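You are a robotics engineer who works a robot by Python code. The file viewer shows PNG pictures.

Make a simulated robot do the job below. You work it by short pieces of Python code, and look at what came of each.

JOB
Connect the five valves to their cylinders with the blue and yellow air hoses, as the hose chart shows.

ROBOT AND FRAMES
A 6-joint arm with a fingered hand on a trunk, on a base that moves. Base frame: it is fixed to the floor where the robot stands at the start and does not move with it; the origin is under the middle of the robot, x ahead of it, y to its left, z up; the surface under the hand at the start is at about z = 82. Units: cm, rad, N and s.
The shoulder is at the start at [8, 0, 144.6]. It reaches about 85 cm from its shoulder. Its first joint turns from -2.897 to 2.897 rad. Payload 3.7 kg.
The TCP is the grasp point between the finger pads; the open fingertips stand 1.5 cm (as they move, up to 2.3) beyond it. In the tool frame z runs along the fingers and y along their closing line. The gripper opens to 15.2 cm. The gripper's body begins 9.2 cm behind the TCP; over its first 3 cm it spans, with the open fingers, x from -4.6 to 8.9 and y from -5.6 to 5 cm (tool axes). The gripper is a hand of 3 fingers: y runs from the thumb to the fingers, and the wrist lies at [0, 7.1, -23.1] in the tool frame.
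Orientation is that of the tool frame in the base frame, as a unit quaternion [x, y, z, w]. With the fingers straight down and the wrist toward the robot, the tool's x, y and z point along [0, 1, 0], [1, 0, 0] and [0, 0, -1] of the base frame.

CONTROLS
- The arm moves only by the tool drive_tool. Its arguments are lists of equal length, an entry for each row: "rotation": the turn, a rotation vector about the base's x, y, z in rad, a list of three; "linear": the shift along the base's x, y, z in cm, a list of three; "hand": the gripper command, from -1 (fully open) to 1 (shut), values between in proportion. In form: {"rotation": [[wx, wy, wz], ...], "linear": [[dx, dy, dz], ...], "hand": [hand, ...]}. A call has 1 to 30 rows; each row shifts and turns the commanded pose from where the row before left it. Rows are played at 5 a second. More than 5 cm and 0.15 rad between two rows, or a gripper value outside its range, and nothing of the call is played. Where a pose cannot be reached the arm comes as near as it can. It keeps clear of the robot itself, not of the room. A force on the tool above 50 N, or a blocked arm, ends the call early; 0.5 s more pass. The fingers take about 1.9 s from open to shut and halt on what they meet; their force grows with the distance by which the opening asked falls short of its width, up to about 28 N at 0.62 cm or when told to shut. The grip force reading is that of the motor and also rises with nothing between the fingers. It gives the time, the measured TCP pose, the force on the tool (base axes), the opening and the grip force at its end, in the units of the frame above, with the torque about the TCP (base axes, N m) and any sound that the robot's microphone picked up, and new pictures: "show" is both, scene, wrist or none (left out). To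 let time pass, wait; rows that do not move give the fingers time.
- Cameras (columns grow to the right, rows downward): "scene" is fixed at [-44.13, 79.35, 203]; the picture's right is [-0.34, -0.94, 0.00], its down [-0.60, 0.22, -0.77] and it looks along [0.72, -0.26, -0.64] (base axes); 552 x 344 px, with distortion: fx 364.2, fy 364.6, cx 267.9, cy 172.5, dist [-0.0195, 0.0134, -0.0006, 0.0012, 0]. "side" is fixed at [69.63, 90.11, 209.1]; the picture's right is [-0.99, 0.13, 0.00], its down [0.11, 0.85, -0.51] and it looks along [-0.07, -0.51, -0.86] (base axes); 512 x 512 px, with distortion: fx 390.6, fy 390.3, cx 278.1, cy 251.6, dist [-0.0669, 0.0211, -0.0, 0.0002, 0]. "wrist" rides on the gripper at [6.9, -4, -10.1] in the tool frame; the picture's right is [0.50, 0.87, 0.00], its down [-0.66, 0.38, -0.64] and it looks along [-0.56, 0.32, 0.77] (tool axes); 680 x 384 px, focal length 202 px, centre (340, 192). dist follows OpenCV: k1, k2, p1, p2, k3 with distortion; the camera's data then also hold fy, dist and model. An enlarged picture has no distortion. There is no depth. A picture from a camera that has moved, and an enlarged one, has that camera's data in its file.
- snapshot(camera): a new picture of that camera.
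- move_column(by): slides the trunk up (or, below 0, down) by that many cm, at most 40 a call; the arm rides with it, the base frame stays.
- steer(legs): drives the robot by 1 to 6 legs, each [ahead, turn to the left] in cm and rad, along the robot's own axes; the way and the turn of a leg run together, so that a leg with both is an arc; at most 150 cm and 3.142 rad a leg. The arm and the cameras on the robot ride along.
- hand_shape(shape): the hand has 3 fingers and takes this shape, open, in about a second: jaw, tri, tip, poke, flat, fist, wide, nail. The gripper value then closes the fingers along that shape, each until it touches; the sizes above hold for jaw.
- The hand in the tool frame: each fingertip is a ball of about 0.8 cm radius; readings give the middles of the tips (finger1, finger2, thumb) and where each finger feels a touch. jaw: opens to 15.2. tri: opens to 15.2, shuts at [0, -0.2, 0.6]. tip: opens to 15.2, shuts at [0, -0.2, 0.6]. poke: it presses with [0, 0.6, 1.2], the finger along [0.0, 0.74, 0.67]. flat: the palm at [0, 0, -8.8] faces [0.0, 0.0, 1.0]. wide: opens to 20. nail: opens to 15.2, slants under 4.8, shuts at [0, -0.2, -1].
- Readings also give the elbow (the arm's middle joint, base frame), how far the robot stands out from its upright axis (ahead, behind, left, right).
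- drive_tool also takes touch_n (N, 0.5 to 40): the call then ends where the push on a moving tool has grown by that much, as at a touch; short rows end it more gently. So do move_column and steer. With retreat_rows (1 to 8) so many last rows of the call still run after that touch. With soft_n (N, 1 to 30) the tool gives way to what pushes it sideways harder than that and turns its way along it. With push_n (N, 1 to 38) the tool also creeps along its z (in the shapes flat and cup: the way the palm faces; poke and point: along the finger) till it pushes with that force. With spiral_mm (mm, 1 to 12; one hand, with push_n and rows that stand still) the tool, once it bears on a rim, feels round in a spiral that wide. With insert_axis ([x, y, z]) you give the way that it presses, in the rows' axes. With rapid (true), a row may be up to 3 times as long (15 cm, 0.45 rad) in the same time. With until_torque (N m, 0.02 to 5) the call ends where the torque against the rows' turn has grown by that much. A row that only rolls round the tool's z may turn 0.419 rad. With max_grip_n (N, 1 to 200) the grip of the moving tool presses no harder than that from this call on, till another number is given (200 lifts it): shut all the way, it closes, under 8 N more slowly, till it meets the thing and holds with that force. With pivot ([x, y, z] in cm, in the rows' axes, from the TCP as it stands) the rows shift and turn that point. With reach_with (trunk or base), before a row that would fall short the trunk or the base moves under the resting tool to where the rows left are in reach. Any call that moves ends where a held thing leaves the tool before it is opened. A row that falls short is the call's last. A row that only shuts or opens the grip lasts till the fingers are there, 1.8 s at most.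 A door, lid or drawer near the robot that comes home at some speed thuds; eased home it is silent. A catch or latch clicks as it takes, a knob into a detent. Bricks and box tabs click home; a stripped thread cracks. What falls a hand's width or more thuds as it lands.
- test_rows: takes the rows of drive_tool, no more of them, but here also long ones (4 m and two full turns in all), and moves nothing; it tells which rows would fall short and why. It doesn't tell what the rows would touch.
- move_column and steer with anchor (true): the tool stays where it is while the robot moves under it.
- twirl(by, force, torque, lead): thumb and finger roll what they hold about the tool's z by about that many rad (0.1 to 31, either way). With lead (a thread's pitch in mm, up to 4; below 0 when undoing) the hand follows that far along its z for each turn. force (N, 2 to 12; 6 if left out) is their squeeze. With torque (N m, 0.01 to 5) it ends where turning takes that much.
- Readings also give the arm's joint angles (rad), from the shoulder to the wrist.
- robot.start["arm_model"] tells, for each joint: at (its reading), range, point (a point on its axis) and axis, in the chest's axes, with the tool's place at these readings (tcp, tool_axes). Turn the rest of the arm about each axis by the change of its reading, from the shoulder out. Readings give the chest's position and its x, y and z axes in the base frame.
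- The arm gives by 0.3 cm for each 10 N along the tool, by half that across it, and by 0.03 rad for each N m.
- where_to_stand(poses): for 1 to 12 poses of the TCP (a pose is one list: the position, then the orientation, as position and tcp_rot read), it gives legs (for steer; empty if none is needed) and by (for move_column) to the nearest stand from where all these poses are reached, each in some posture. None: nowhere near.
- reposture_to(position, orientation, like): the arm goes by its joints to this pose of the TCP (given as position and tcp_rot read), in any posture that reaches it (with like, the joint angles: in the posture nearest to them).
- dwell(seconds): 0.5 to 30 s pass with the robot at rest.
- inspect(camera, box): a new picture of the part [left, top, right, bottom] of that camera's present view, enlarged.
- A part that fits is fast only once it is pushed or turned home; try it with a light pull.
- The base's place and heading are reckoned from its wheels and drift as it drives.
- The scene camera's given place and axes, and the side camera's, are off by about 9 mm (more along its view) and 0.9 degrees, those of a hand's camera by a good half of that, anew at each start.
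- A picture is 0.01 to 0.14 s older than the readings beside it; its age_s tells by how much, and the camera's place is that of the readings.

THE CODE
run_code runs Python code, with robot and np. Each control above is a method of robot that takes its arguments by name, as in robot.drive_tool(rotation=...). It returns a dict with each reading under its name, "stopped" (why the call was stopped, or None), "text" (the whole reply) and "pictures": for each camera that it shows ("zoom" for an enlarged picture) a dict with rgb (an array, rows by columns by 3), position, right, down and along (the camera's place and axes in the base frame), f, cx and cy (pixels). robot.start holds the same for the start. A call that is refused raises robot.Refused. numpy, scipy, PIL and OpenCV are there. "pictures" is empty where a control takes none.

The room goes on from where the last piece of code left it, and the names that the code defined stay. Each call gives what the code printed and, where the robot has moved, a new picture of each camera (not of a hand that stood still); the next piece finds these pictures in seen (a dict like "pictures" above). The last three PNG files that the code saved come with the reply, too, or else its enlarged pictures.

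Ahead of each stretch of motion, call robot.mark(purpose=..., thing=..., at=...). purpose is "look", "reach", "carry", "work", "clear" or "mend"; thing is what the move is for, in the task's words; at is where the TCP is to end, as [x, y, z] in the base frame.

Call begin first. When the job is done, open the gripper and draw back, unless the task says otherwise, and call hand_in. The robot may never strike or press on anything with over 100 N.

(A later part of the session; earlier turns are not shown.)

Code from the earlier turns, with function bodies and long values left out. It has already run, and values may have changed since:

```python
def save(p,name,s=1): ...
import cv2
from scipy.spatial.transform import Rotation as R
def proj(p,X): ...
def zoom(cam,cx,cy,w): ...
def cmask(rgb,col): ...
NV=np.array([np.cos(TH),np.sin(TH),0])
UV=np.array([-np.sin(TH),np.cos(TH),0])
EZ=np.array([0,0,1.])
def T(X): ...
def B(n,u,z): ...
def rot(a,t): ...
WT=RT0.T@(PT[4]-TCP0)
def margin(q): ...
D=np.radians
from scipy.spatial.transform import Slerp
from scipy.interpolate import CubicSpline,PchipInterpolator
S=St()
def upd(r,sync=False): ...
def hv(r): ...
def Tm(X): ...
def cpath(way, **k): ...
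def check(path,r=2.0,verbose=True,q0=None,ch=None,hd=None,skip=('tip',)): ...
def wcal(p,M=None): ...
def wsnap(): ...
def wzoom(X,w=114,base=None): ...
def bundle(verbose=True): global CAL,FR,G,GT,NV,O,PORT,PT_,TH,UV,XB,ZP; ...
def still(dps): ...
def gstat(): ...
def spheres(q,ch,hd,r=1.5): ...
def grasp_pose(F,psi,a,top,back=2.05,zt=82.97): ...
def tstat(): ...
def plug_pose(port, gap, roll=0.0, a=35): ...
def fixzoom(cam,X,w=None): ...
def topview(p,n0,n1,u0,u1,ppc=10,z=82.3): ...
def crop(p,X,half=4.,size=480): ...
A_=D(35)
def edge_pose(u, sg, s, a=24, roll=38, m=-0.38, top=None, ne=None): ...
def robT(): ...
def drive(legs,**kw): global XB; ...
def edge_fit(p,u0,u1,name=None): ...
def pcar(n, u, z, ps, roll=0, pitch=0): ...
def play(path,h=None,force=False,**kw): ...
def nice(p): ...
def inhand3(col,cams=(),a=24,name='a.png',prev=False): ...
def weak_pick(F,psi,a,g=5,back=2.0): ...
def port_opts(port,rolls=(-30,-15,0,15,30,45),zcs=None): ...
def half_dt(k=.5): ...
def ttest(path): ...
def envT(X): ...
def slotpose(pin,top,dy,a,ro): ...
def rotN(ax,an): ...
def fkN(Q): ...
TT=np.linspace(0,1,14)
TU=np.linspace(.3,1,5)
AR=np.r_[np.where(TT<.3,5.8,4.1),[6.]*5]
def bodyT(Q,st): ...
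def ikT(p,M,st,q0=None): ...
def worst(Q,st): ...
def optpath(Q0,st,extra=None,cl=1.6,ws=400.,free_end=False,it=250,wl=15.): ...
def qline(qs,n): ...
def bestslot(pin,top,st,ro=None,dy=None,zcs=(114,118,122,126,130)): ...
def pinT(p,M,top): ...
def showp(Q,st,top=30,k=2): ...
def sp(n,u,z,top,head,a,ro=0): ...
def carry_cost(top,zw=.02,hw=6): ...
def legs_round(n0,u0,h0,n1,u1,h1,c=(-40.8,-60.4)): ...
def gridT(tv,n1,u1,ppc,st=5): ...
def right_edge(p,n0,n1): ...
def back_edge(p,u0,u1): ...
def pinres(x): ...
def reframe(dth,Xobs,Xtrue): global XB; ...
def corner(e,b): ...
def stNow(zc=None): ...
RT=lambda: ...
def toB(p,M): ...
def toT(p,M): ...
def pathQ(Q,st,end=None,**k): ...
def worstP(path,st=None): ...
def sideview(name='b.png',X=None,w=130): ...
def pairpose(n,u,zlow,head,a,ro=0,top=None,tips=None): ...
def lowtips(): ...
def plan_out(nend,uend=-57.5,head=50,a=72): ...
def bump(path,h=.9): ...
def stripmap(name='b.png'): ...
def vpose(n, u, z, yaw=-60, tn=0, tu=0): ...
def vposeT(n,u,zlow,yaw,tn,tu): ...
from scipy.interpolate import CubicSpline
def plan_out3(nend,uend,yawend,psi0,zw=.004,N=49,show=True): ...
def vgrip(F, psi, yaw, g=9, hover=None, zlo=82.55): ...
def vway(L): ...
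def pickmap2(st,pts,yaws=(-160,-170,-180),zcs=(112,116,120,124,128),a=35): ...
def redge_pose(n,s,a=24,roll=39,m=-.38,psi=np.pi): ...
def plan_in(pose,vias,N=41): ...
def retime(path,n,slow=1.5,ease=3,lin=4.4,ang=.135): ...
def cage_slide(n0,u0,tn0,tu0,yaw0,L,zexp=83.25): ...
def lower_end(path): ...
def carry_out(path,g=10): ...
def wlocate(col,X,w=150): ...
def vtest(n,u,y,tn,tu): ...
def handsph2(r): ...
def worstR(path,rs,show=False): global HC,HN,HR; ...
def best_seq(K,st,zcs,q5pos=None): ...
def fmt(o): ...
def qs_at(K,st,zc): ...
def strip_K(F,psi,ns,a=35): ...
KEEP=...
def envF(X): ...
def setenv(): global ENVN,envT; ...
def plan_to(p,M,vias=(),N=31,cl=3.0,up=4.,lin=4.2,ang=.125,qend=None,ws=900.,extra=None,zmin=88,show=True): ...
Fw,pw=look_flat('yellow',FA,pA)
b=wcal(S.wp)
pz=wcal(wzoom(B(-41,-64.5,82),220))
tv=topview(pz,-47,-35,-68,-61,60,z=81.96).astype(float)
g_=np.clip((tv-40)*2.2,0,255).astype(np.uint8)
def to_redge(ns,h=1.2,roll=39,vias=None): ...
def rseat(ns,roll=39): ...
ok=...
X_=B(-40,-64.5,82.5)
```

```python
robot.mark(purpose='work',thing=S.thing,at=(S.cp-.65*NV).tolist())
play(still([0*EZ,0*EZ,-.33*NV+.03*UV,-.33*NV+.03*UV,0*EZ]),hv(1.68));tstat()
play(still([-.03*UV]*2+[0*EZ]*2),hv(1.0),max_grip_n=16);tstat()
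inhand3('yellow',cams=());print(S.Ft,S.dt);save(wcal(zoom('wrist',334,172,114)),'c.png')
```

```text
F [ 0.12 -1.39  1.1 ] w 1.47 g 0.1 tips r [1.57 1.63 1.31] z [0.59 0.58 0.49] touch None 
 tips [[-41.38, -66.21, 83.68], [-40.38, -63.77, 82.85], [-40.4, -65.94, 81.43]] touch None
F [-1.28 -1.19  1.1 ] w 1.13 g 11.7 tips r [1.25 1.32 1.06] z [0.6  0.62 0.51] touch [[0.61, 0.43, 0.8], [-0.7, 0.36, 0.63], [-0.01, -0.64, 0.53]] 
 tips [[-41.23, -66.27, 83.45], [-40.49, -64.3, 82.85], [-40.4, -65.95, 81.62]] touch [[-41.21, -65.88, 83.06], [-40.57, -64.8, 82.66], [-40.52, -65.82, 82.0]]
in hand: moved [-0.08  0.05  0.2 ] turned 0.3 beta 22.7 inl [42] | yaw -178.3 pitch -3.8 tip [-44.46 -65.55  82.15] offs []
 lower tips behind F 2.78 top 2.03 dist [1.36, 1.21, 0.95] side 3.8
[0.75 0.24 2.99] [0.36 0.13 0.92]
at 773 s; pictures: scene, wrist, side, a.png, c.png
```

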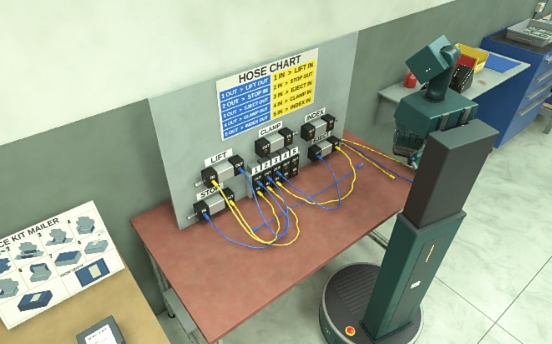

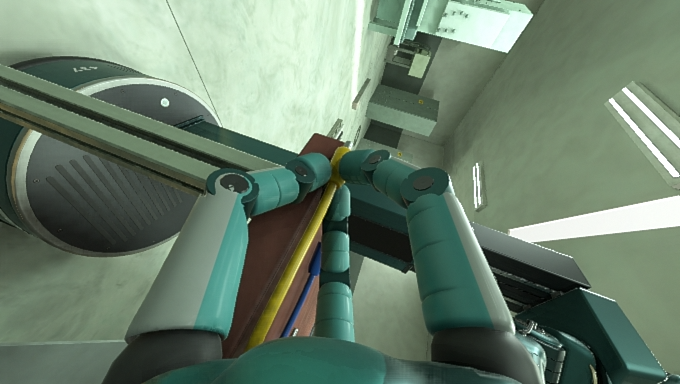

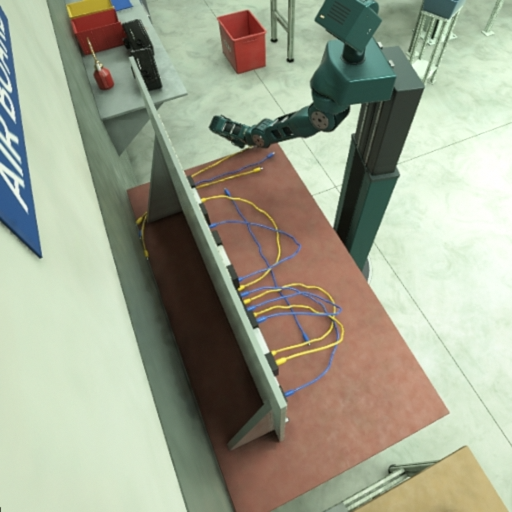

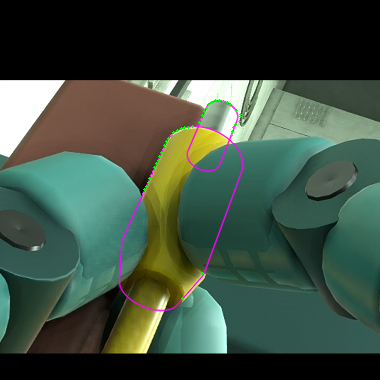

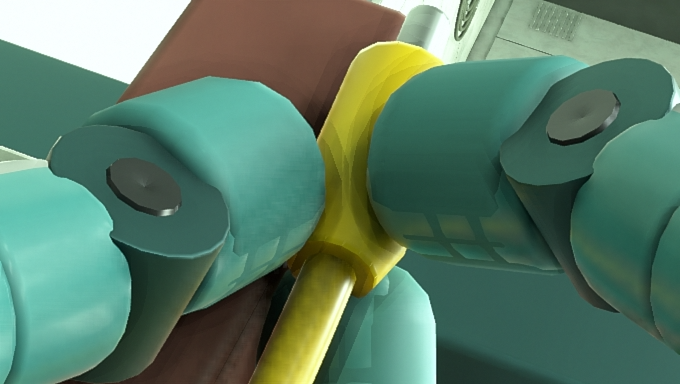

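```python
a0=zoom('wrist',334,172,114)['rgb'];t0=S.tips.copy();r=robot.dwell(seconds=3);upd(r);a1_=zoom('wrist',334,172,114)['rgb'];gstat();print(S.tips-t0)
m0,m1=cmask(a0,'yellow'),cmask(a1_,'yellow');ov=a1_.copy();ov[m0&~m1]=[255,0,0];ov[m1&~m0]=[0,0,255];save(ov,'c.png')
print(np.nonzero(m0[:150,330:440])[0].min(),np.nonzero(m1[:150,330:440])[0].min())
```

```text
F [-0.06 -0.19  0.1 ] w 1.09 g 11.3 tips r [1.25 1.32 1.06] z [0.6  0.62 0.51] touch [[0.62, 0.37, 0.79], [-0.67, 0.38, 0.58], [0.01, -0.61, 0.59]] 
[[0. 0. 0.]
 [0. 0. 0.]
 [0. 0. 0.]]
18 6
at 776 s; pictures: scene, wrist, side, c.png
```

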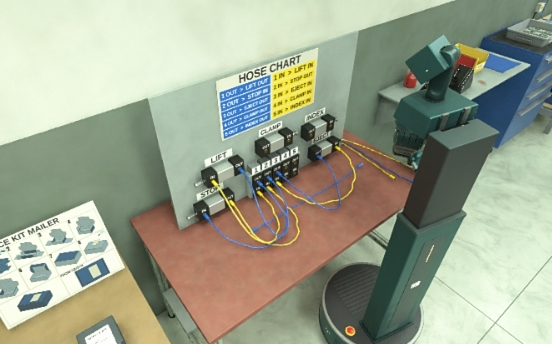

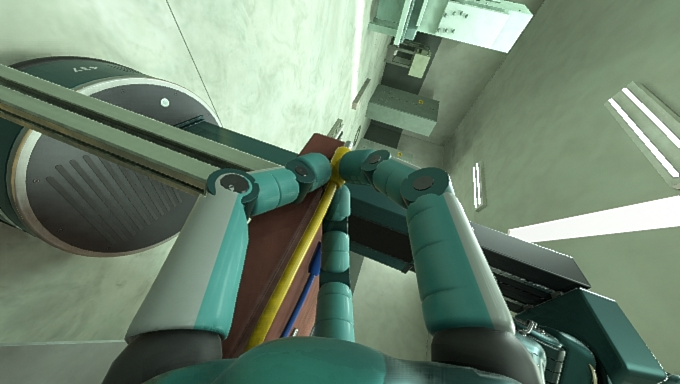

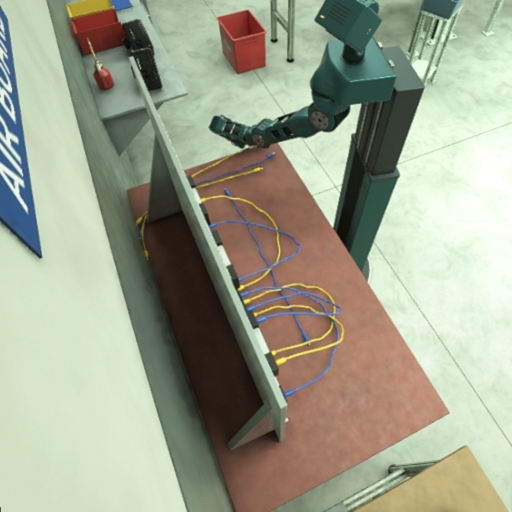

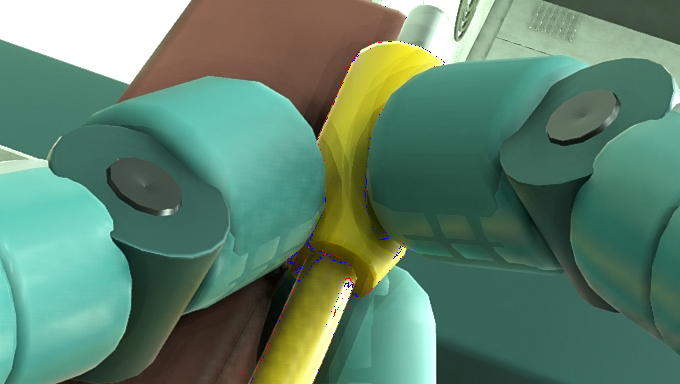

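```python
from scipy.linalg import solve as _solve
HL=dict(Lg=12.5,mu=.6,wp=10.,L=71.5,n=26)
def hsdf(X,extra=()):
    ds=[];gs=[]
    for lo,hi in [([-45,-65,78.8],[24.8,65,82]),([4.6,-50,82],[6,50,146]),([25.2,-200,0],[40,200,250]),([6,-45.8,70],[20.8,-43.8,90]),([0,-47,82],[4.6,47,110])]:
        lo=np.array(lo,float);hi=np.array(hi,float);v=X-np.clip(X,lo,hi);d=np.linalg.norm(v,axis=1);q=np.concatenate([lo-X,X-hi],1);j=q.argmax(1);ins=d<1e-9
        g=v/np.maximum(d,1e-9)[:,None];gi=np.vstack([-np.eye(3),np.eye(3)])[j];ds.append(np.where(ins,q.max(1),d));gs.append(np.where(ins[:,None],gi,g))
    for c,r_ in extra:
        v=X-c;d=np.linalg.norm(v,axis=1);ds.append(d-r_);gs.append(v/d[:,None])
    return np.array(ds),np.array(gs)
def hstep(X,fix,extra=(),lam=None,outer=4,damp=.004):
    # X nodes (table frame), fix: {index:point}; one quasi-static step with friction
    n=len(X);l=HL['L']/(n-1);kb=HL['Lg']**3/l**3;ks=4000.;kc=1500.;X0=X.copy();X=X.copy();w=np.full(n,l);w[[0,1,-1,-2]]+=HL['wp']/2;rad=np.full(n,.3);rad[[0,1,-1,-2]]=.65
    D2=np.diff(np.eye(n),2,axis=0);Kb=np.kron(kb*D2.T@D2,np.eye(3));idx=np.array(sorted(fix));free=np.setdiff1d(np.arange(n),idx);fi=(3*free[:,None]+np.arange(3)).ravel()
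    for i,p in fix.items(): X[i]=p
    def contact(X):
        d,g=hsdf(X,extra);Xm=(X[1:]+X[:-1])/2;dm,gm=hsdf(Xm,extra);return np.maximum(rad-d,0),g,np.maximum(.3-dm,0),gm
    for o in range(outer):
        if o or lam is None:
            pen,g,pm,gm=contact(X if o else X0);f=kc*(pen[...,None]*g).sum(0);fm=kc*(pm[...,None]*gm).sum(0)/2;f[1:]+=fm;f[:-1]+=fm;lam=f
        ln=np.minimum(np.linalg.norm(lam,axis=1),80);nn=lam/np.maximum(np.linalg.norm(lam,axis=1),1e-9)[:,None];Pt=np.eye(3)-nn[:,:,None]*nn[:,None];fr=HL['mu']*ln
        def E(X):
            pen,g,pm,gm=contact(X);ut=np.einsum('nij,nj->ni',Pt,X-X0)
            return .5*kb*((D2@X)**2).sum()+.5*ks*((np.linalg.norm(np.diff(X,axis=0),axis=1)-l)**2).sum()+w@X[:,2]+.5*kc*((pen**2).sum()+(pm**2).sum())+fr@np.sqrt((ut**2).sum(1)+.02**2)+.5*damp*((X-X0)**2).sum()*l
        e0=E(X)
        for it in range(25):
            G_=(Kb@X.ravel()).reshape(n,3)+damp*l*(X-X0);G_[:,2]+=w;H=Kb.copy().reshape(n,3,n,3);ar=np.arange(n)
            dv=np.diff(X,axis=0);dl=np.linalg.norm(dv,axis=1);t=dv/dl[:,None];fs=ks*(dl-l);G_[1:]+=fs[:,None]*t;G_[:-1]-=fs[:,None]*t;tt=t[:,:,None]*t[:,None];Hs=ks*tt+(np.maximum(fs,0)/dl)[:,None,None]*(np.eye(3)-tt)
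            pen,g,pm,gm=contact(X);G_-=kc*(pen[...,None]*g).sum(0);Hd=kc*np.einsum('kn,kni,knj->nij',(pen>0)*1.,g,g)+damp*l*np.eye(3);fm=kc*(pm[...,None]*gm).sum(0)/2;G_[1:]-=fm;G_[:-1]-=fm;Hm=kc/4*np.einsum('kn,kni,knj->nij',(pm>0)*1.,gm,gm)
            ut=np.einsum('nij,nj->ni',Pt,X-X0);un=np.sqrt((ut**2).sum(1)+.02**2);G_+=(fr/un)[:,None]*ut;Hd+=(fr/un)[:,None,None]*Pt
            H[ar,:,ar,:]+=Hd;a_=ar[:-1];H[a_,:,a_,:]+=Hs+Hm;H[a_+1,:,a_+1,:]+=Hs+Hm;H[a_,:,a_+1,:]+=Hm-Hs;H[a_+1,:,a_,:]+=Hm-Hs
            dx=np.zeros(3*n);dx[fi]=-_solve(H.reshape(3*n,3*n)[np.ix_(fi,fi)],G_.ravel()[fi],assume_a='pos');dx=dx.reshape(n,3);s_=min(1.,2./max(np.abs(dx).max(),1e-9))
            while s_>1e-3:
                e1=E(X+s_*dx)
                if e1<e0: break
                s_*=.4
            if s_<=1e-3: break
            X=X+s_*dx;e0=e1
            if np.abs(dx).max()<.004: break
    return X,lam
def hpoly(pts):
    pts=np.array(pts,float);s=np.r_[0,np.cumsum(np.linalg.norm(np.diff(pts,axis=0),axis=1))];return CubicSpline(s/s[-1],pts)(np.linspace(0,1,HL['n']))
def hclamp(F,d,end=0):
    l=HL['L']/(HL['n']-1);n=HL['n'];return {0:F,1:F-l*d} if end==0 else {n-1:F,n-2:F-l*d}
def hloop(a,b,bulge=0):
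    pa,pb=PT_[a],PT_[b];e=np.array([1.,0,0]);m=(pa+pb)/2+[-27,bulge,0];m[2]=max(m[2]-6,83);X=hpoly([pa,pa-8*e,(pa+m)/2-7*e,m,(pb+m)/2-7*e,pb-8*e,pb]);mu=HL['mu'];HL['mu']=0.02
    for _ in range(5): X,_l=hstep(X,{**hclamp(pa,e),**hclamp(pb,e,1)},outer=2)
    HL['mu']=mu;return X
def drawh(p,Xs,cols=None):
    im=np.ascontiguousarray(p['rgb']).copy()
    for k,X in enumerate(Xs):
        uv=np.array([proj(p,B(*x)) for x in X]);cv2.polylines(im,[np.round(uv).astype(np.int32)],False,(cols[k] if cols else (255,0,255)),1,cv2.LINE_AA)
    return im
import time;t0=time.time()
CON=[('1O','LIFT_OUT'),('1I','LIFT_IN'),('2O','STOP_IN'),('2I','STOP_OUT'),('3O','EJECT_OUT'),('3I','EJECT_IN')]
LOOPS=[hloop(a,b,3) for a,b in CON];print(time.time()-t0)
save(drawh(fixzoom('side',B(-14,0,88),250),LOOPS),'a.png',1.6);save(drawh(fixzoom('scene',B(-14,0,90),260),LOOPS),'b.png',1.6)
```

```text
0.3783259391784668
at 776 s; pictures: a.png, b.png
```

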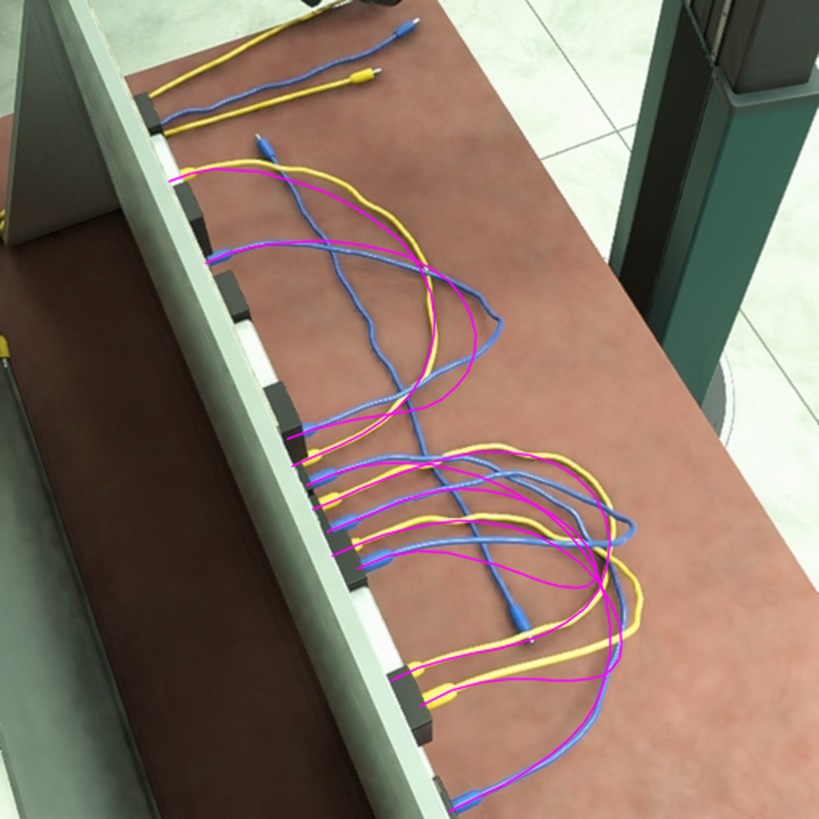

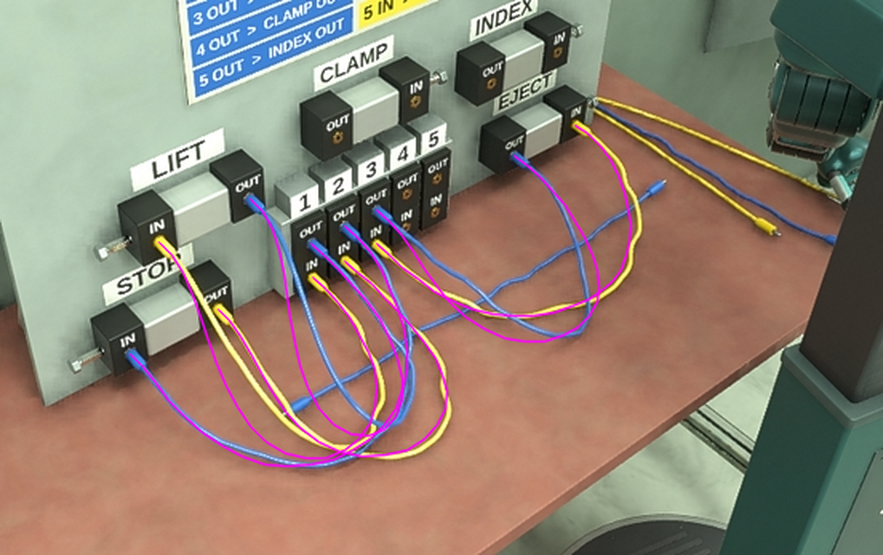

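```python
HL['Lg']=14.5;LOOPS=[hloop(a,b,3) for a,b in CON]
from PIL import Image as _I,ImageDraw as _ID
def hsim(X,path,fixed=None,arm=True,sub=1):
    out=[];lam=None;q=S.q;st=stNow();dmin=[]
    for p,M in zip(*path):
        F=T(p+M@S.Ft);d=RT().T@(M@S.dt);q2=ikT(*toT(p,M),st,q);q=q if q2 is None else q2
        C,Rr,N=spheres(q,S.ch,S.hd,1.3);k=np.array([n not in('tip','finger') for n in N]);C=Tm(C[k]);Rr=np.array(Rr)[k];N=np.array(N)[k]
        X,lam=hstep(X,{**hclamp(F,d),**(fixed or {})},extra=list(zip(C,Rr)) if arm else (),lam=lam,outer=3);out.append(X)
        dd=np.linalg.norm(X[2:,None]-C[None],axis=2)-Rr;dd[:,N=='palm']=99;dmin.append((round(float(dd.min()),1),str(N[dd.min(0).argmin()])))
    return out,dmin
def hplot(Xs,name='a.png',step=4,path=None,others=()):
    im=_I.new('RGB',(1300,760),'white');d=_ID.Draw(im);k=5.6
    t=lambda x:(330-(x[1]+15)*k*.95,160-x[0]*k);s_=lambda x:(1130+x[0]*k,740-(x[2]-45)*k)
    d.rectangle([t([24.8,45,0]),t([-45,-65,0])],outline='brown');d.rectangle([t([6,45,0]),t([4.6,-50,0])],fill='gray');d.rectangle([s_([-45,0,82]),s_([24.8,0,78.8])],outline='brown');d.rectangle([s_([4.6,0,146]),s_([6,0,82])],fill='gray')
    for u in range(-70,45,10): d.text(t([27,u+1,0]),str(u),fill='black')
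    for n in range(-60,25,10): d.text(t([n+1,46,0]),str(n),fill='black');d.text(s_([n-1,0,47]),str(n),fill='black')
    for X in list(LOOPS)+list(others): d.line([t(x) for x in X],fill='lightgray',width=2);d.line([s_(x) for x in X],fill='lightgray',width=2)
    ids=list(range(0,len(Xs)-1,step))+[len(Xs)-1]
    for i in ids:
        f=i/max(1,len(Xs)-1);c=(int(255*f),int(140*np.sin(np.pi*f)),int(255*(1-f)))
        for g_ in(t,s_):
            d.line([g_(x) for x in Xs[i]],fill=c,width=3 if i==ids[-1] else 1);x,y=g_(Xs[i][-1]);d.ellipse([x-3,y-3,x+3,y+3],fill=c);d.text(g_(Xs[i][0]),str(i),fill=c)
    x,y=t(T(S.ch));d.ellipse([x-5,y-5,x+5,y+5],outline='green');im.save(name)
F0=T(S.p+S.M@S.Ft);XA=hpoly([F0,F0+[8,.3,0],[-15,-63,82.3],[3,-60.3,82.3],[12,-56.5,82.3],[19,-51,82.3],[22,-47.5,82.3]]);print(np.linalg.norm(np.diff(XA,axis=0),axis=1).sum())
half_dt(.3);port_opts('4I',rolls=(-15,0,15,30),zcs=(124,128,132,136))
```

```text
69.8872362446192
roll -15: | 124 m0.40 e2.0 w-1.2 c1.2 | 128 m0.53 e1.9 w-1.1 c1.2 | 132 m0.67 e1.8 w-0.9 c1.2 | 136 m0.82 e1.6 w-0.8 c1.2 
roll 0: | 124 m0.37 e2.1 w-1.1 c1.8 | 128 m0.50 e1.9 w-0.9 c2.3 | 132 m0.64 e1.8 w-0.8 c2.3 | 136 m0.80 e1.6 w-0.6 c2.3 
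roll 15: | 124 m0.38 e2.1 w-0.9 c1.3 | 128 m0.52 e1.9 w-0.7 c1.3 | 132 m0.67 e1.8 w-0.6 c1.3 | 136 m0.84 e1.6 w-0.5 c1.3 
roll 30: | 124 m0.44 e2.0 w-0.7 c0.3 | 128 m0.58 e1.9 w-0.6 c0.3 | 132 m0.74 e1.7 w-0.6 c0.3 | 136 m0.89 e1.5 w-0.5 c0.3
at 776 s; pictures: none, as the robot has not moved
```

```python
def rlift(): 
    up=S.up;return [(S.cp+.7*up+.3*EZ,S.cM),(S.cp+.9*up+2.6*EZ-.5*NV,S.cM)]
def trypath(way,X,fixed=None,lin=3.4,ang=.11,name='a.png',step=5,others=(),show=True):
    path=cpath(way,lin=lin,ang=ang);q=S.q;st=stNow();Xs,dm=hsim(X,path,fixed)
    for i,(p,M) in enumerate(zip(*path)):
        q2=ikT(*toT(p,M),st,q)
        if q2 is None: print(i,'far');continue
        stp=np.abs(q2-q).max();q=q2
        if show and(i%step==0 or i==len(path[0])-1): print(i,T(p+M@S.Ft).round(0),q.round(2),'m %.2f s %.2f'%(margin(q),stp),worst(q,st)[::2],dm[i],'tail',Xs[i][-1].round(0))
    print(worstP(path));hplot(Xs,name,step,others=others);return path,Xs
HC,HR,HN=handsph2(1.3)
pp,Mp=plug_pose('4I',2.2,D(0),24)
way=rlift()+[pcar(-44,-68,96,-160,32,-8),pcar(-41,-69,116,-115,25,-25),pcar(-34,-66,138,-80,20,-40),pcar(-31,-62,151,-62,15,-45),pcar(-38,-57,146,-50,12,-45),pcar(-37,-45,127,-38,10,-38),pcar(-27,-22,106,-20,5,-15),pcar(-14,-8,91,-6,0,-2),(pp,Mp)]
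path,Xs=trypath(way,XA)
```

```text
0 [-43. -66.  83.] [ 0.83  0.73  0.69 -0.55 -1.68  2.55] m 0.33 s 0.05 (2.07, 'palm/table') (6.8, 'roll') tail [ 24. -48.  83.]
5 [-44. -67.  90.] [ 0.76  0.44  1.46 -0.77 -1.73  2.43] m 0.28 s 0.11 (6.91, 'finger/table') (9.0, 'roll') tail [ 23. -49.  83.]
10 [-44. -68.  93.] [ 0.67  0.2   1.76 -1.02 -1.37  2.62] m 0.38 s 0.08 (7.27, 'upper/table') (9.0, 'roll') tail [ 23. -49.  83.]
15 [-44. -68. 100.] [ 0.66 -0.03  2.05 -1.13 -0.97  2.62] m 0.38 s 0.13 (5.79, 'upper/table') (9.4, 'roll') tail [ 21. -50.  83.]
20 [-41. -69. 115.] [ 0.95 -0.09  2.6  -0.08 -0.95  1.51] m -0.03 s 0.26 (5.7, 'upper/table') (10.8, 'roll') tail [ 13. -53.  83.]
25 [-36. -67. 131.] [ 1.31  0.43  2.83  0.74 -1.56  1.36] m -0.27 s 0.14 (9.0, 'tip/table') (11.0, 'roll') tail [  4. -54.  83.]
30 [-32. -64. 148.] [ 1.49  1.09  2.67  1.24 -1.63  1.72] m -0.10 s 0.12 (9.0, 'tip/table') (11.0, 'roll') tail [-11. -56.  83.]
35 [-38. -56. 144.] [ 2.02  0.91  2.6   2.04 -1.28  1.4 ] m -0.03 s 0.15 (2.18, 'upper/column') (11.1, 'roll') tail [-16. -55.  83.]
40 [-38. -47. 130.] [ 2.28  0.37  2.74  2.5  -1.57  1.09] m -0.18 s 0.12 (-2.03, 'fore/column') (9.1, 'upper') tail [-16. -56.  83.]
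45 [-33. -36. 118.] [ 2.66 -0.08  2.82  3.01 -2.12  1.13] m -0.25 s 0.14 (-2.53, 'wrist/column') (0.6, 'upper') tail [-16. -56.  83.]
50 [-28. -23. 107.] [-2.82 -0.43  2.79 -1.85 -2.31  2.1 ] m -0.30 s 0.34 (0.72, 'wrist/column') (0.3, 'upper') tail [-16. -56.  83.]
55 [-19. -12.  96.] [-1.76 -0.48  2.53 -0.88 -1.4   2.24] m 0.03 s 0.20 (3.04, 'finger/loopL') (10.0, 'upper') tail [-15. -56.  83.]
60 [-7. -6. 87.] [-1.   -0.25  2.14 -0.1  -0.93  1.52] m 0.42 s 0.17 (-4.23, 'finger/loopL') (8.6, 'roll') tail [-15. -57.  83.]
62 [-3. -6. 86.] [-0.89 -0.19  2.05  0.05 -0.91  1.36] m 0.51 s 0.05 (-5.75, 'tip/portR') (8.0, 'roll') tail [-15. -57.  83.]
((-5.75, 62, 'tip/portR'), 'margin -0.39 elbow 0.69', 63)
at 776 s; pictures: a.png
```

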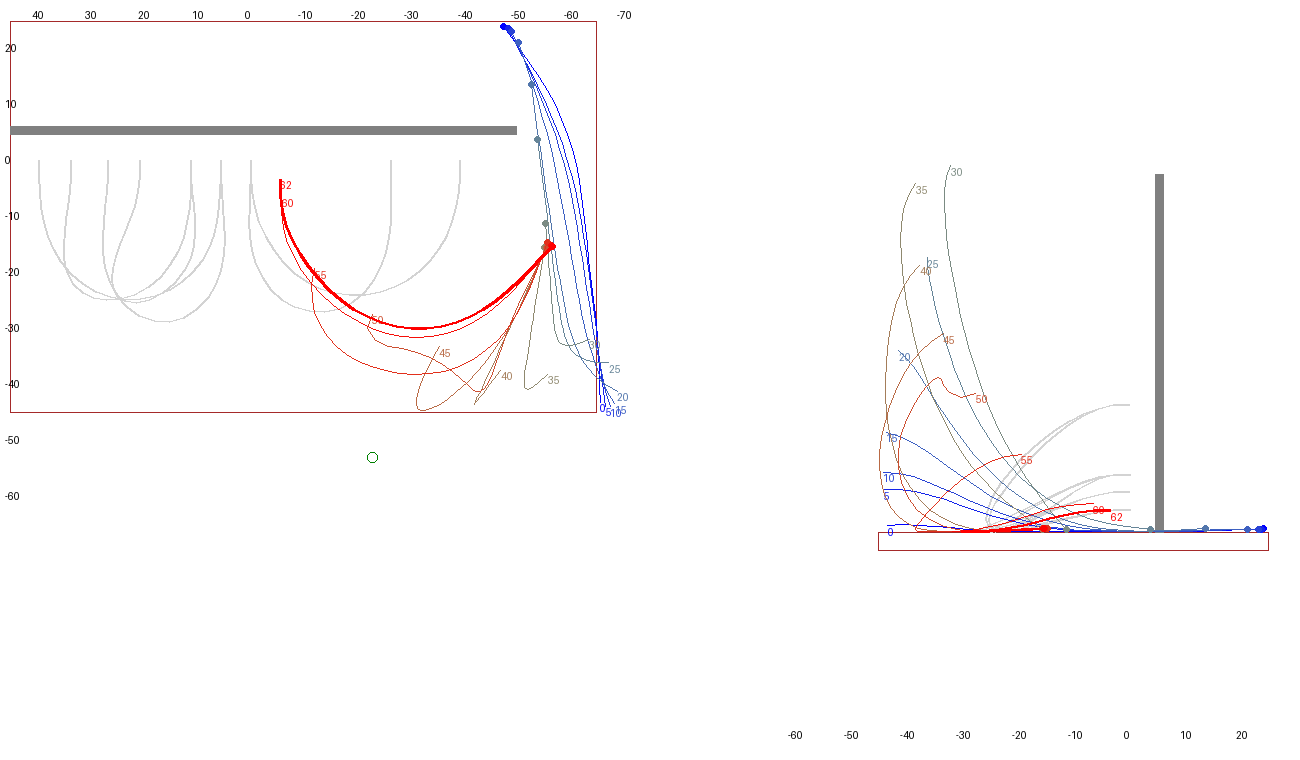

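```python
n0,u0,h0=robT();zcs=[124,128,132]
for d_ in(10,13,16,19,22):
    st=(n0-d_*np.cos(D(h0)),u0-d_*np.sin(D(h0)),h0);s='%d %s '%(d_,np.round(st,1))
    for nm,K in [('R47',[edge_pose(-47,-1,1.9),edge_pose(-47,-1,0)]),('R53',[edge_pose(-53,-1,1.9),edge_pose(-53,-1,0)]),('L30',[edge_pose(30,1,1.9),edge_pose(30,1,0)]),('pickR',[grasp_pose(B(-38,-52,82.66),D(-105),A_,30)]*2),('pickL',[grasp_pose(B(-37,35,82.66),D(100),A_,30)]*2),('b1',[grasp_pose(B(-13.5,-46.3,82.66),D(-90),A_,30)]*2)]+[(k,[plug_pose(k,3,0,24),plug_pose(k,-1.25,0,24)]) for k in['4I','5O','CLAMP_IN','CLAMP_OUT','INDEX_IN','INDEX_OUT']]:
        s+=nm+' '+fmt(best_seq(K,st,zcs))+' '
    print(s)
```

```text
10 [-62.7 -20.7 -13.4] R47 124-132(0.32) R53 124-132(0.65) L30 124-132(0.90) pickR 124-132(0.20) pickL 124-132(0.44) b1 124-132(0.80) 4I 124-132(0.84) 5O 124-132(0.57) CLAMP_IN 124-132(0.25) CLAMP_OUT 124-132(0.52) INDEX_IN 128-132(0.18) INDEX_OUT 124-132(0.24) 
13 [-65.6 -20.  -13.4] R47 124-132(0.50) R53 124-132(0.65) L30 124-132(0.88) pickR 124-132(0.34) pickL 124-132(0.43) b1 124-132(0.80) 4I 124-132(0.93) 5O 124-132(0.66) CLAMP_IN 124-132(0.35) CLAMP_OUT 124-132(0.55) INDEX_IN 124-132(0.22) INDEX_OUT 124-132(0.34) 
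16 [-68.5 -19.3 -13.4] R47 -- R53 124-132(0.40) L30 124-132(0.86) pickR 124-132(0.53) pickL 124-132(0.30) b1 124-132(0.79) 4I 124-132(1.02) 5O 124-132(0.76) CLAMP_IN 124-132(0.44) CLAMP_OUT 124-132(0.59) INDEX_IN 124-132(0.26) INDEX_OUT 124-132(0.39) 
19 [-71.4 -18.6 -13.4] R47 -- R53 124-132(0.25) L30 124-132(0.84) pickR 124-132(0.70) pickL 124-128(0.32) b1 124-132(0.81) 4I 124-132(0.98) 5O 124-132(0.87) CLAMP_IN 124-132(0.48) CLAMP_OUT 124-132(0.63) INDEX_IN 124-132(0.31) INDEX_OUT 124-132(0.42) 
22 [-74.3 -17.9 -13.4] R47 -- R53 124-132(0.21) L30 124-132(0.81) pickR 124-132(0.79) pickL 124-128(0.22) b1 124-132(0.80) 4I 124-132(0.96) 5O 124-132(0.93) CLAMP_IN 124-132(0.52) CLAMP_OUT 124-132(0.68) INDEX_IN 124-132(0.36) INDEX_OUT 124-132(0.46)
at 776 s; pictures: none, as the robot has not moved
```

```python
way=rlift()+[(S.cp+.9*S.up+6*EZ-1.0*NV,S.cM)];path=cpath(way,lin=1.5,ang=.1,ease=2);print(worstP(path))
Xs,_=hsim(XA,path);XA=Xs[-1];p0_,M0_=toT(path[0][-1],path[1][-1])
robot.mark(purpose='carry',thing=S.thing+' to '+nice('4I'),at=plug_pose('4I',2.2,0,24)[0].tolist())
r=play(path);gstat();t=S.r.get('touch');assert t and all(v is not None for v in t)
r=drive([[-13.5,0]]);gstat();print(r.get('heard'));save(wcal(zoom('wrist',334,172,114)),'c.png');stripmap()
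```

```text
((1.47, 0, 'palm/table'), 'margin 0.11 elbow 0.64', 7)
F [-0.15 -0.16 -0.1 ] w 1.09 g 11.4 tips r [1.25 1.32 1.06] z [0.6  0.62 0.51] touch [[0.61, 0.4, 0.79], [-0.6, 0.42, 0.59], [-0.02, -0.58, 0.66]] 
robot [-66.2 -19.8 -13.7]
F [ 0.52 -0.36 -0.5 ] w 1.09 g 10.8 tips r [1.25 1.32 1.06] z [0.6  0.62 0.51] touch [[0.61, 0.42, 0.78], [-0.59, 0.4, 0.57], [0.01, -0.51, 0.59]] 
None
at 779 s; pictures: scene, wrist, side, c.png, b.png
```

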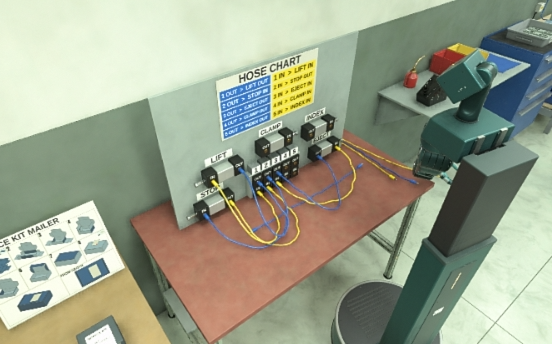

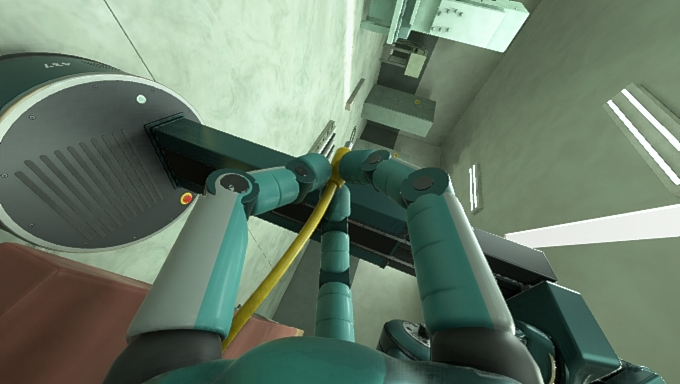

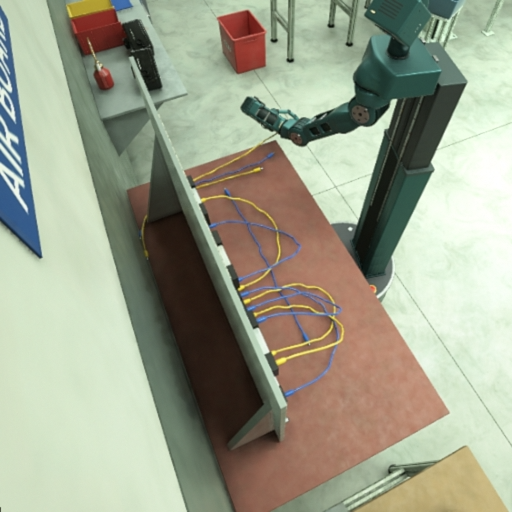

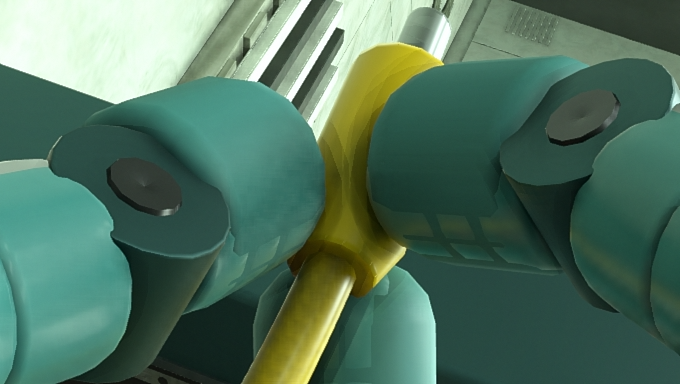

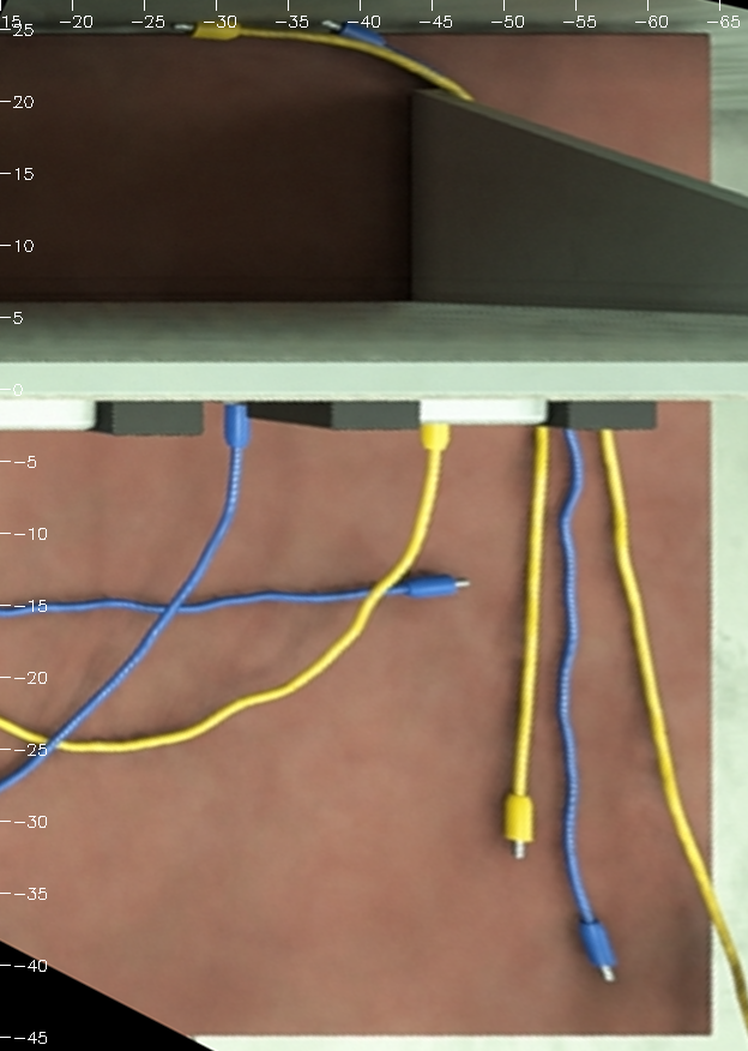

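```python
def plan_carry(goals,endpose,N=41,ws=500.,cl=3.,wpos=.05,wdir=3.,lin=3.8,ang=.12,it=500,hang=True,q0s=None,tailcl=4.):
    # goals: (n,u,z,heading,roll,pitch) of the plug, taken as soft wishes; the path ends exactly at endpose
    st=stNow();Fs=[T(S.p+S.M@S.Ft)];Ds=[RT().T@S.M@S.dt];qs=[S.q]
    for g_ in goals:
        p,M=toT(*pcar(*g_));Fs.append(p+M@S.Ft);Ds.append(M@S.dt);q=ikT(p,M,st);qs.append(qs[-1] if q is None else q)
    p,M=toT(*endpose);qe=ikT(p,M,st);Fs.append(p+M@S.Ft);Ds.append(M@S.dt);qs.append(qe);Fs=np.array(Fs);Ds=np.array(Ds)
    s=np.r_[0,np.cumsum(np.maximum(np.linalg.norm(np.diff(Fs,axis=0),axis=1),25*np.linalg.norm(np.diff(Ds,axis=0),axis=1)))];t=np.linspace(0,s[-1],N)
    Fg=PchipInterpolator(s,Fs)(t);Dg=PchipInterpolator(s,Ds)(t);Dg/=np.linalg.norm(Dg,axis=1)[:,None];Q0=np.c_[[np.interp(t,s,np.array(qs if q0s is None else q0s)[:,j]) for j in range(6)]].T
    Rh=rot(EZ,D(st[2]));ch=np.array([st[0],st[1],st[3]])
    def ex(p,M,Q):
        F=p+M@S.Ft;d=M@S.dt;c=wpos*((F-Fg)**2).sum(1)+wdir*((d-Dg)**2).sum(1)+4*np.maximum(Q[:,2]-2.35,0)**2*10
        if hang:
            pc,Mc,pts=fkN(Q);W=pc+Mc@WT;E=pts[:,2];C=np.concatenate([E[:,None]+TT[None,:,None]*(W-E)[:,None],pts[:,1][:,None]+TU[None,:,None]*(E-pts[:,1])[:,None]],1)@Rh.T+ch
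            Hp=F-11*d;dd=np.sqrt(((C[...,:2]-Hp[:,None,:2])**2).sum(-1)+np.maximum(C[...,2]-Hp[:,None,2],0)**2)-AR;c=c+.05*(np.maximum(tailcl-dd,0)**2).sum(1)*(F[:,2]>100)
        return c
    Q=optpath(Q0,st,extra=ex,ws=ws,it=it,wl=8,cl=cl);P,Ms=pathQ(Q,st,lin=lin,ang=ang,ease=3)
    t=(np.arange(1,len(P)+1)/len(P))**2;P=P+np.outer(t,endpose[0]-P[-1]);Ms=R.from_rotvec(np.outer(t,R.from_matrix(endpose[1]@Ms[-1].T).as_rotvec())).as_matrix()@Ms
    return P,Ms
def showpath(path,X,fixed=None,name='a.png',step=6,others=()):
    q=S.q;st=stNow();Xs,dm=hsim(X,path,fixed)
    for i,(p,M) in enumerate(zip(*path)):
        q2=ikT(*toT(p,M),st,q)
        if q2 is None: print(i,'far');continue
        stp=np.abs(q2-q).max();q=q2;d=RT().T@M@S.dt
        if i%step==0 or i==len(path[0])-1: print(i,T(p+M@S.Ft).round(0),'h%.0f e%.0f'%(np.degrees(np.arctan2(d[1],d[0])),np.degrees(np.arcsin(d[2]))),q.round(2),'m %.2f s %.2f'%(margin(q),stp),worst(q,st)[::2],dm[i],'tail',Xs[i][-1].round(0))
    print(worstP(path),min(dm),ttest(path));hplot(Xs,name,step,others=others);return Xs
# carry the hose model along with the drive
pT=toT(S.cp,S.cM);fake=(np.array([B(*(p0_+(pT[0]-p0_)*f)) for f in np.linspace(.15,1,7)]),np.array([S.cM]*7));XB_=hsim(XA,fake,arm=False)[0][-1];print(XB_[-1])
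KEEP0=dict(KEEP)
def keep(**k):
    global KEEP
    KEEP={a:b for a,b in {**KEEP0,**k}.items() if b};setenv()
keep(portR=([-12,-41,70],[0,-24,90.5]),valv=([-15,7,70],[0,16,94]),loopL=([-32,9,70],[0,40,90]),loopR=([-27,-41,70],[0,0,83]))
pv=pcar(-11,-5.8,88.6,-4,0,0);pp,Mp=plug_pose('4I',2.2,D(0),24)
G4=[(-53,-65,108,-160,30,-20),(-44,-64,135,-125,25,-40),(-35,-58,157,-95,20,-50),(-31,-35,163,-75,10,-50),(-30,-5,163,-60,0,-50),(-31,20,158,-45,0,-50),(-31,20,138,-40,0,-45),(-28,10,115,-30,0,-30),(-18,-2,96,-15,0,-10)]
path=plan_carry(G4,pv,N=49);Xs=showpath(path,XB_)
```

```text
[ 13.05 -53.38  82.68]
0 [-57. -63.  89.] h-179 e-3 [ 0.84  0.67  1.03 -0.62 -1.9   2.37] m 0.11 s 0.03 (4.95, 'finger/table') (8.8, 'roll') tail [ 13. -53.  83.]
6 [-53. -66. 108.] h-160 e23 [ 0.64  0.62  1.41 -1.19 -1.91  1.88] m 0.10 s 0.11 (9.0, 'tip/table') (8.7, 'roll') tail [  9. -54.  83.]
12 [-46. -65. 130.] h-142 e37 [ 0.46  0.81  1.7  -1.53 -1.84  1.18] m 0.17 s 0.12 (9.0, 'tip/table') (9.4, 'roll') tail [  0. -56.  83.]
18 [-38. -60. 151.] h-117 e46 [ 0.22  1.15  1.83 -1.61 -1.67  0.57] m 0.34 s 0.09 (9.0, 'tip/table') (9.4, 'cam') tail [-14. -56.  85.]
24 [-31. -42. 162.] h-100 e51 [-0.37  1.4   1.95 -1.68 -1.53  0.37] m 0.47 s 0.12 (9.0, 'tip/table') (10.2, 'roll') tail [-31. -38.  91.]
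30 [-29. -23. 164.] h-83 e52 [-1.06  1.43  1.97 -1.71 -1.41  0.59] m 0.59 s 0.11 (9.0, 'tip/table') (10.3, 'roll') tail [-30. -18.  93.]
36 [-30.  -1. 163.] h-59 e55 [-1.54  1.35  1.82 -1.56 -1.29  0.95] m 0.71 s 0.06 (8.75, 'upper/column') (9.7, 'roll') tail [-32.   3.  92.]
42 [-32.  19. 153.] h-31 e53 [-1.74  1.13  1.69 -1.32 -1.16  1.38] m 0.84 s 0.09 (6.37, 'upper/column') (9.7, 'roll') tail [-36.  21.  83.]
48 [-30.  17. 131.] h-20 e39 [-1.77  0.63  1.99 -1.21 -1.23  1.72] m 0.58 s 0.09 (5.9, 'upper/column') (6.6, 'roll') tail [-36.  23.  83.]
54 [-25.   8. 111.] h-8 e26 [-1.58  0.12  2.26 -0.89 -1.27  1.77] m 0.31 s 0.08 (8.4, 'upper/column') (10.0, 'roll') tail [-42.  30.  85.]
60 [-14.  -3.  93.] h-3 e5 [-0.95 -0.09  2.16 -0.14 -1.1   1.42] m 0.41 s 0.16 (5.66, 'finger/loopL') (8.1, 'roll') tail [-40.  30.  83.]
63 [-11.  -6.  89.] h-4 e-0 [-0.74 -0.08  2.06  0.12 -1.03  1.28] m 0.51 s 0.05 (3.86, 'finger/loopR') (7.5, 'roll') tail [-40.  30.  83.]
((3.86, 63, 'finger/loopR'), 'margin 0.10 elbow 1.03', 64) (5.2, 'fore') every row is in reach
at 779 s; pictures: scene, wrist, side, a.png
```

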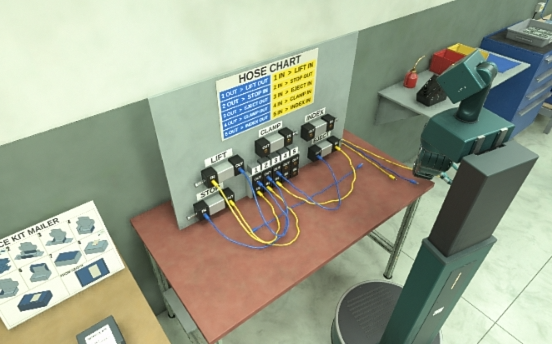

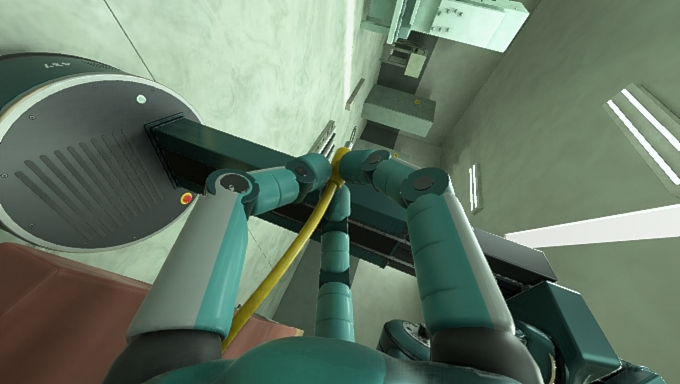

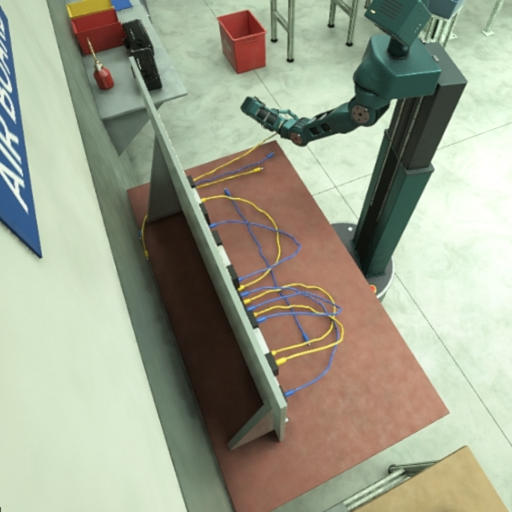

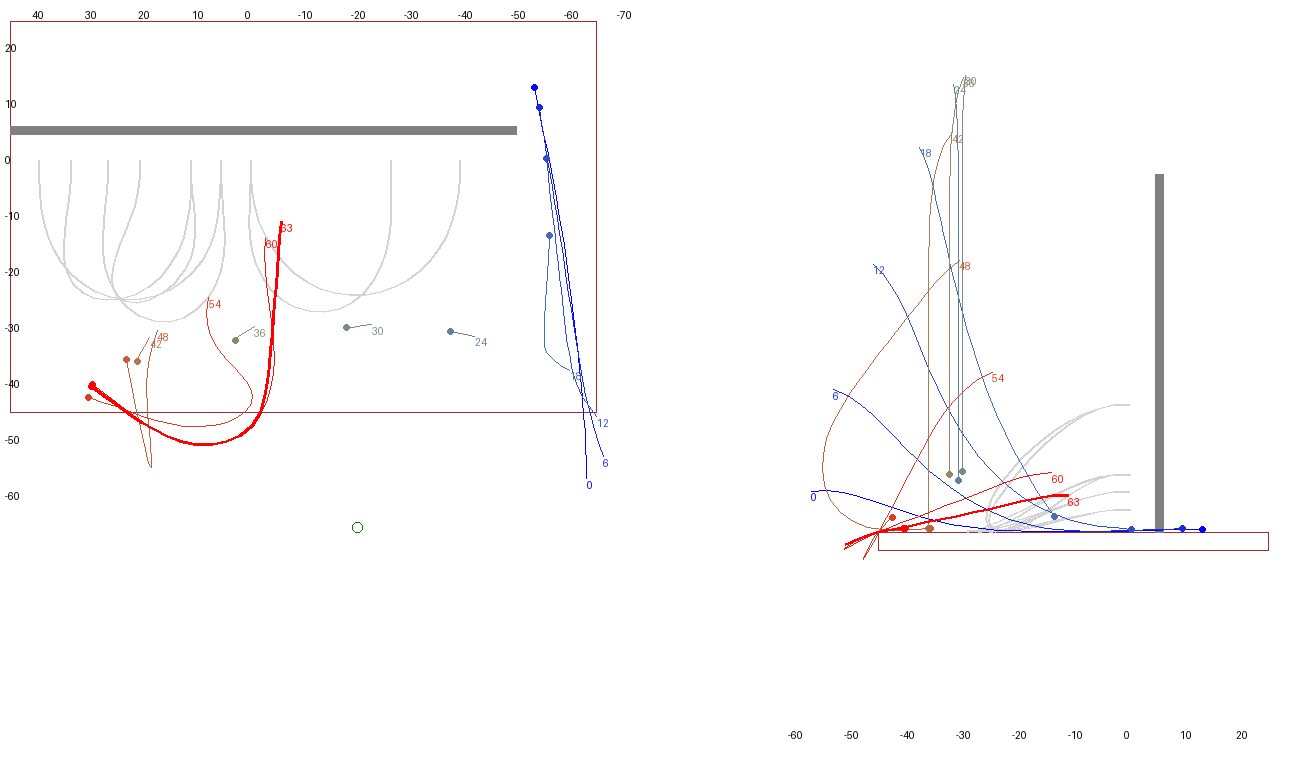

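```python
G4=[(-53,-65,108,-160,30,-20),(-44,-64,135,-125,25,-40),(-35,-58,157,-95,20,-50),(-31,-35,163,-75,10,-55),(-31,-5,163,-50,0,-60),(-32,22,160,-20,0,-65),(-32,33,152,-10,0,-65),(-30,21,139,-35,0,-58),(-27,8,123,-55,0,-45),(-22,-3,106,-50,0,-25),(-15,-7,94,-25,0,-8)]
path=plan_carry(G4,pv,N=57,wpos=.08,ws=400.);Xs=showpath(path,XB_,step=5)
```

```text
0 [-57. -63.  89.] h-179 e-3 [ 0.84  0.67  1.03 -0.62 -1.9   2.38] m 0.11 s 0.03 (4.95, 'finger/table') (8.8, 'roll') tail [ 13. -53.  83.]
5 [-54. -66. 104.] h-163 e17 [ 0.66  0.6   1.4  -1.09 -1.91  2.01] m 0.10 s 0.11 (9.0, 'tip/table') (8.8, 'roll') tail [ 11. -54.  83.]
10 [-49. -65. 122.] h-148 e31 [ 0.5   0.7   1.73 -1.41 -1.88  1.4 ] m 0.13 s 0.13 (9.0, 'tip/table') (9.6, 'roll') tail [  4. -55.  83.]
15 [-42. -64. 141.] h-126 e40 [ 0.34  0.96  1.91 -1.48 -1.76  0.81] m 0.25 s 0.11 (9.0, 'tip/table') (10.0, 'roll') tail [ -6. -56.  83.]
20 [-35. -56. 157.] h-103 e50 [ 0.09  1.25  2.   -1.44 -1.61  0.35] m 0.39 s 0.07 (9.0, 'tip/table') (10.2, 'roll') tail [-34. -51.  86.]
25 [-31. -39. 163.] h-90 e57 [-0.49  1.38  2.16 -1.5  -1.47  0.24] m 0.40 s 0.13 (9.0, 'tip/table') (9.7, 'roll') tail [-31. -35.  92.]
30 [-30. -22. 163.] h-76 e59 [-1.11  1.36  2.2  -1.54 -1.33  0.38] m 0.37 s 0.11 (9.0, 'tip/table') (9.4, 'roll') tail [-31. -18.  92.]
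35 [-31.  -3. 163.] h-55 e62 [-1.53  1.27  2.03 -1.47 -1.25  0.67] m 0.53 s 0.07 (8.93, 'upper/column') (8.9, 'roll') tail [-33.  -1.  92.]
40 [-32.  16. 161.] h-27 e67 [-1.68  1.23  1.68 -1.38 -1.15  0.98] m 0.86 s 0.08 (7.43, 'upper/column') (8.3, 'roll') tail [-35.  17.  90.]
45 [-32.  30. 150.] h-4 e65 [-1.73  1.11  1.38 -1.39 -1.08  1.35] m 0.93 s 0.10 (6.53, 'upper/column') (7.4, 'roll') tail [-35.  27.  83.]
50 [-29.  18. 135.] h-33 e52 [-1.7   0.78  1.61 -1.55 -1.27  1.73] m 0.74 s 0.07 (6.92, 'upper/column') (9.7, 'roll') tail [-38.  28.  83.]
55 [-26.   5. 120.] h-40 e39 [-1.62  0.43  1.91 -1.46 -1.43  1.91] m 0.58 s 0.07 (7.96, 'upper/column') (10.7, 'roll') tail [-38.  28.  83.]
60 [-20.  -4. 104.] h-25 e22 [-1.37  0.08  2.14 -0.98 -1.43  1.82] m 0.43 s 0.14 (7.31, 'cam/lift') (10.9, 'roll') tail [-38.  28.  83.]
65 [-12.  -6.  90.] h-6 e2 [-0.82 -0.07  2.09 -0.04 -1.09  1.36] m 0.47 s 0.16 (4.69, 'finger/loopR') (9.2, 'roll') tail [-37.  28.  83.]
67 [-11.  -6.  89.] h-4 e-0 [-0.74 -0.08  2.06  0.12 -1.03  1.28] m 0.51 s 0.05 (3.86, 'finger/loopR') (8.6, 'roll') tail [-37.  28.  83.]
((3.86, 67, 'finger/loopR'), 'margin 0.10 elbow 1.03', 68) (5.9, 'roll') every row is in reach
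at 779 s; pictures: scene, wrist, side, a.png
```

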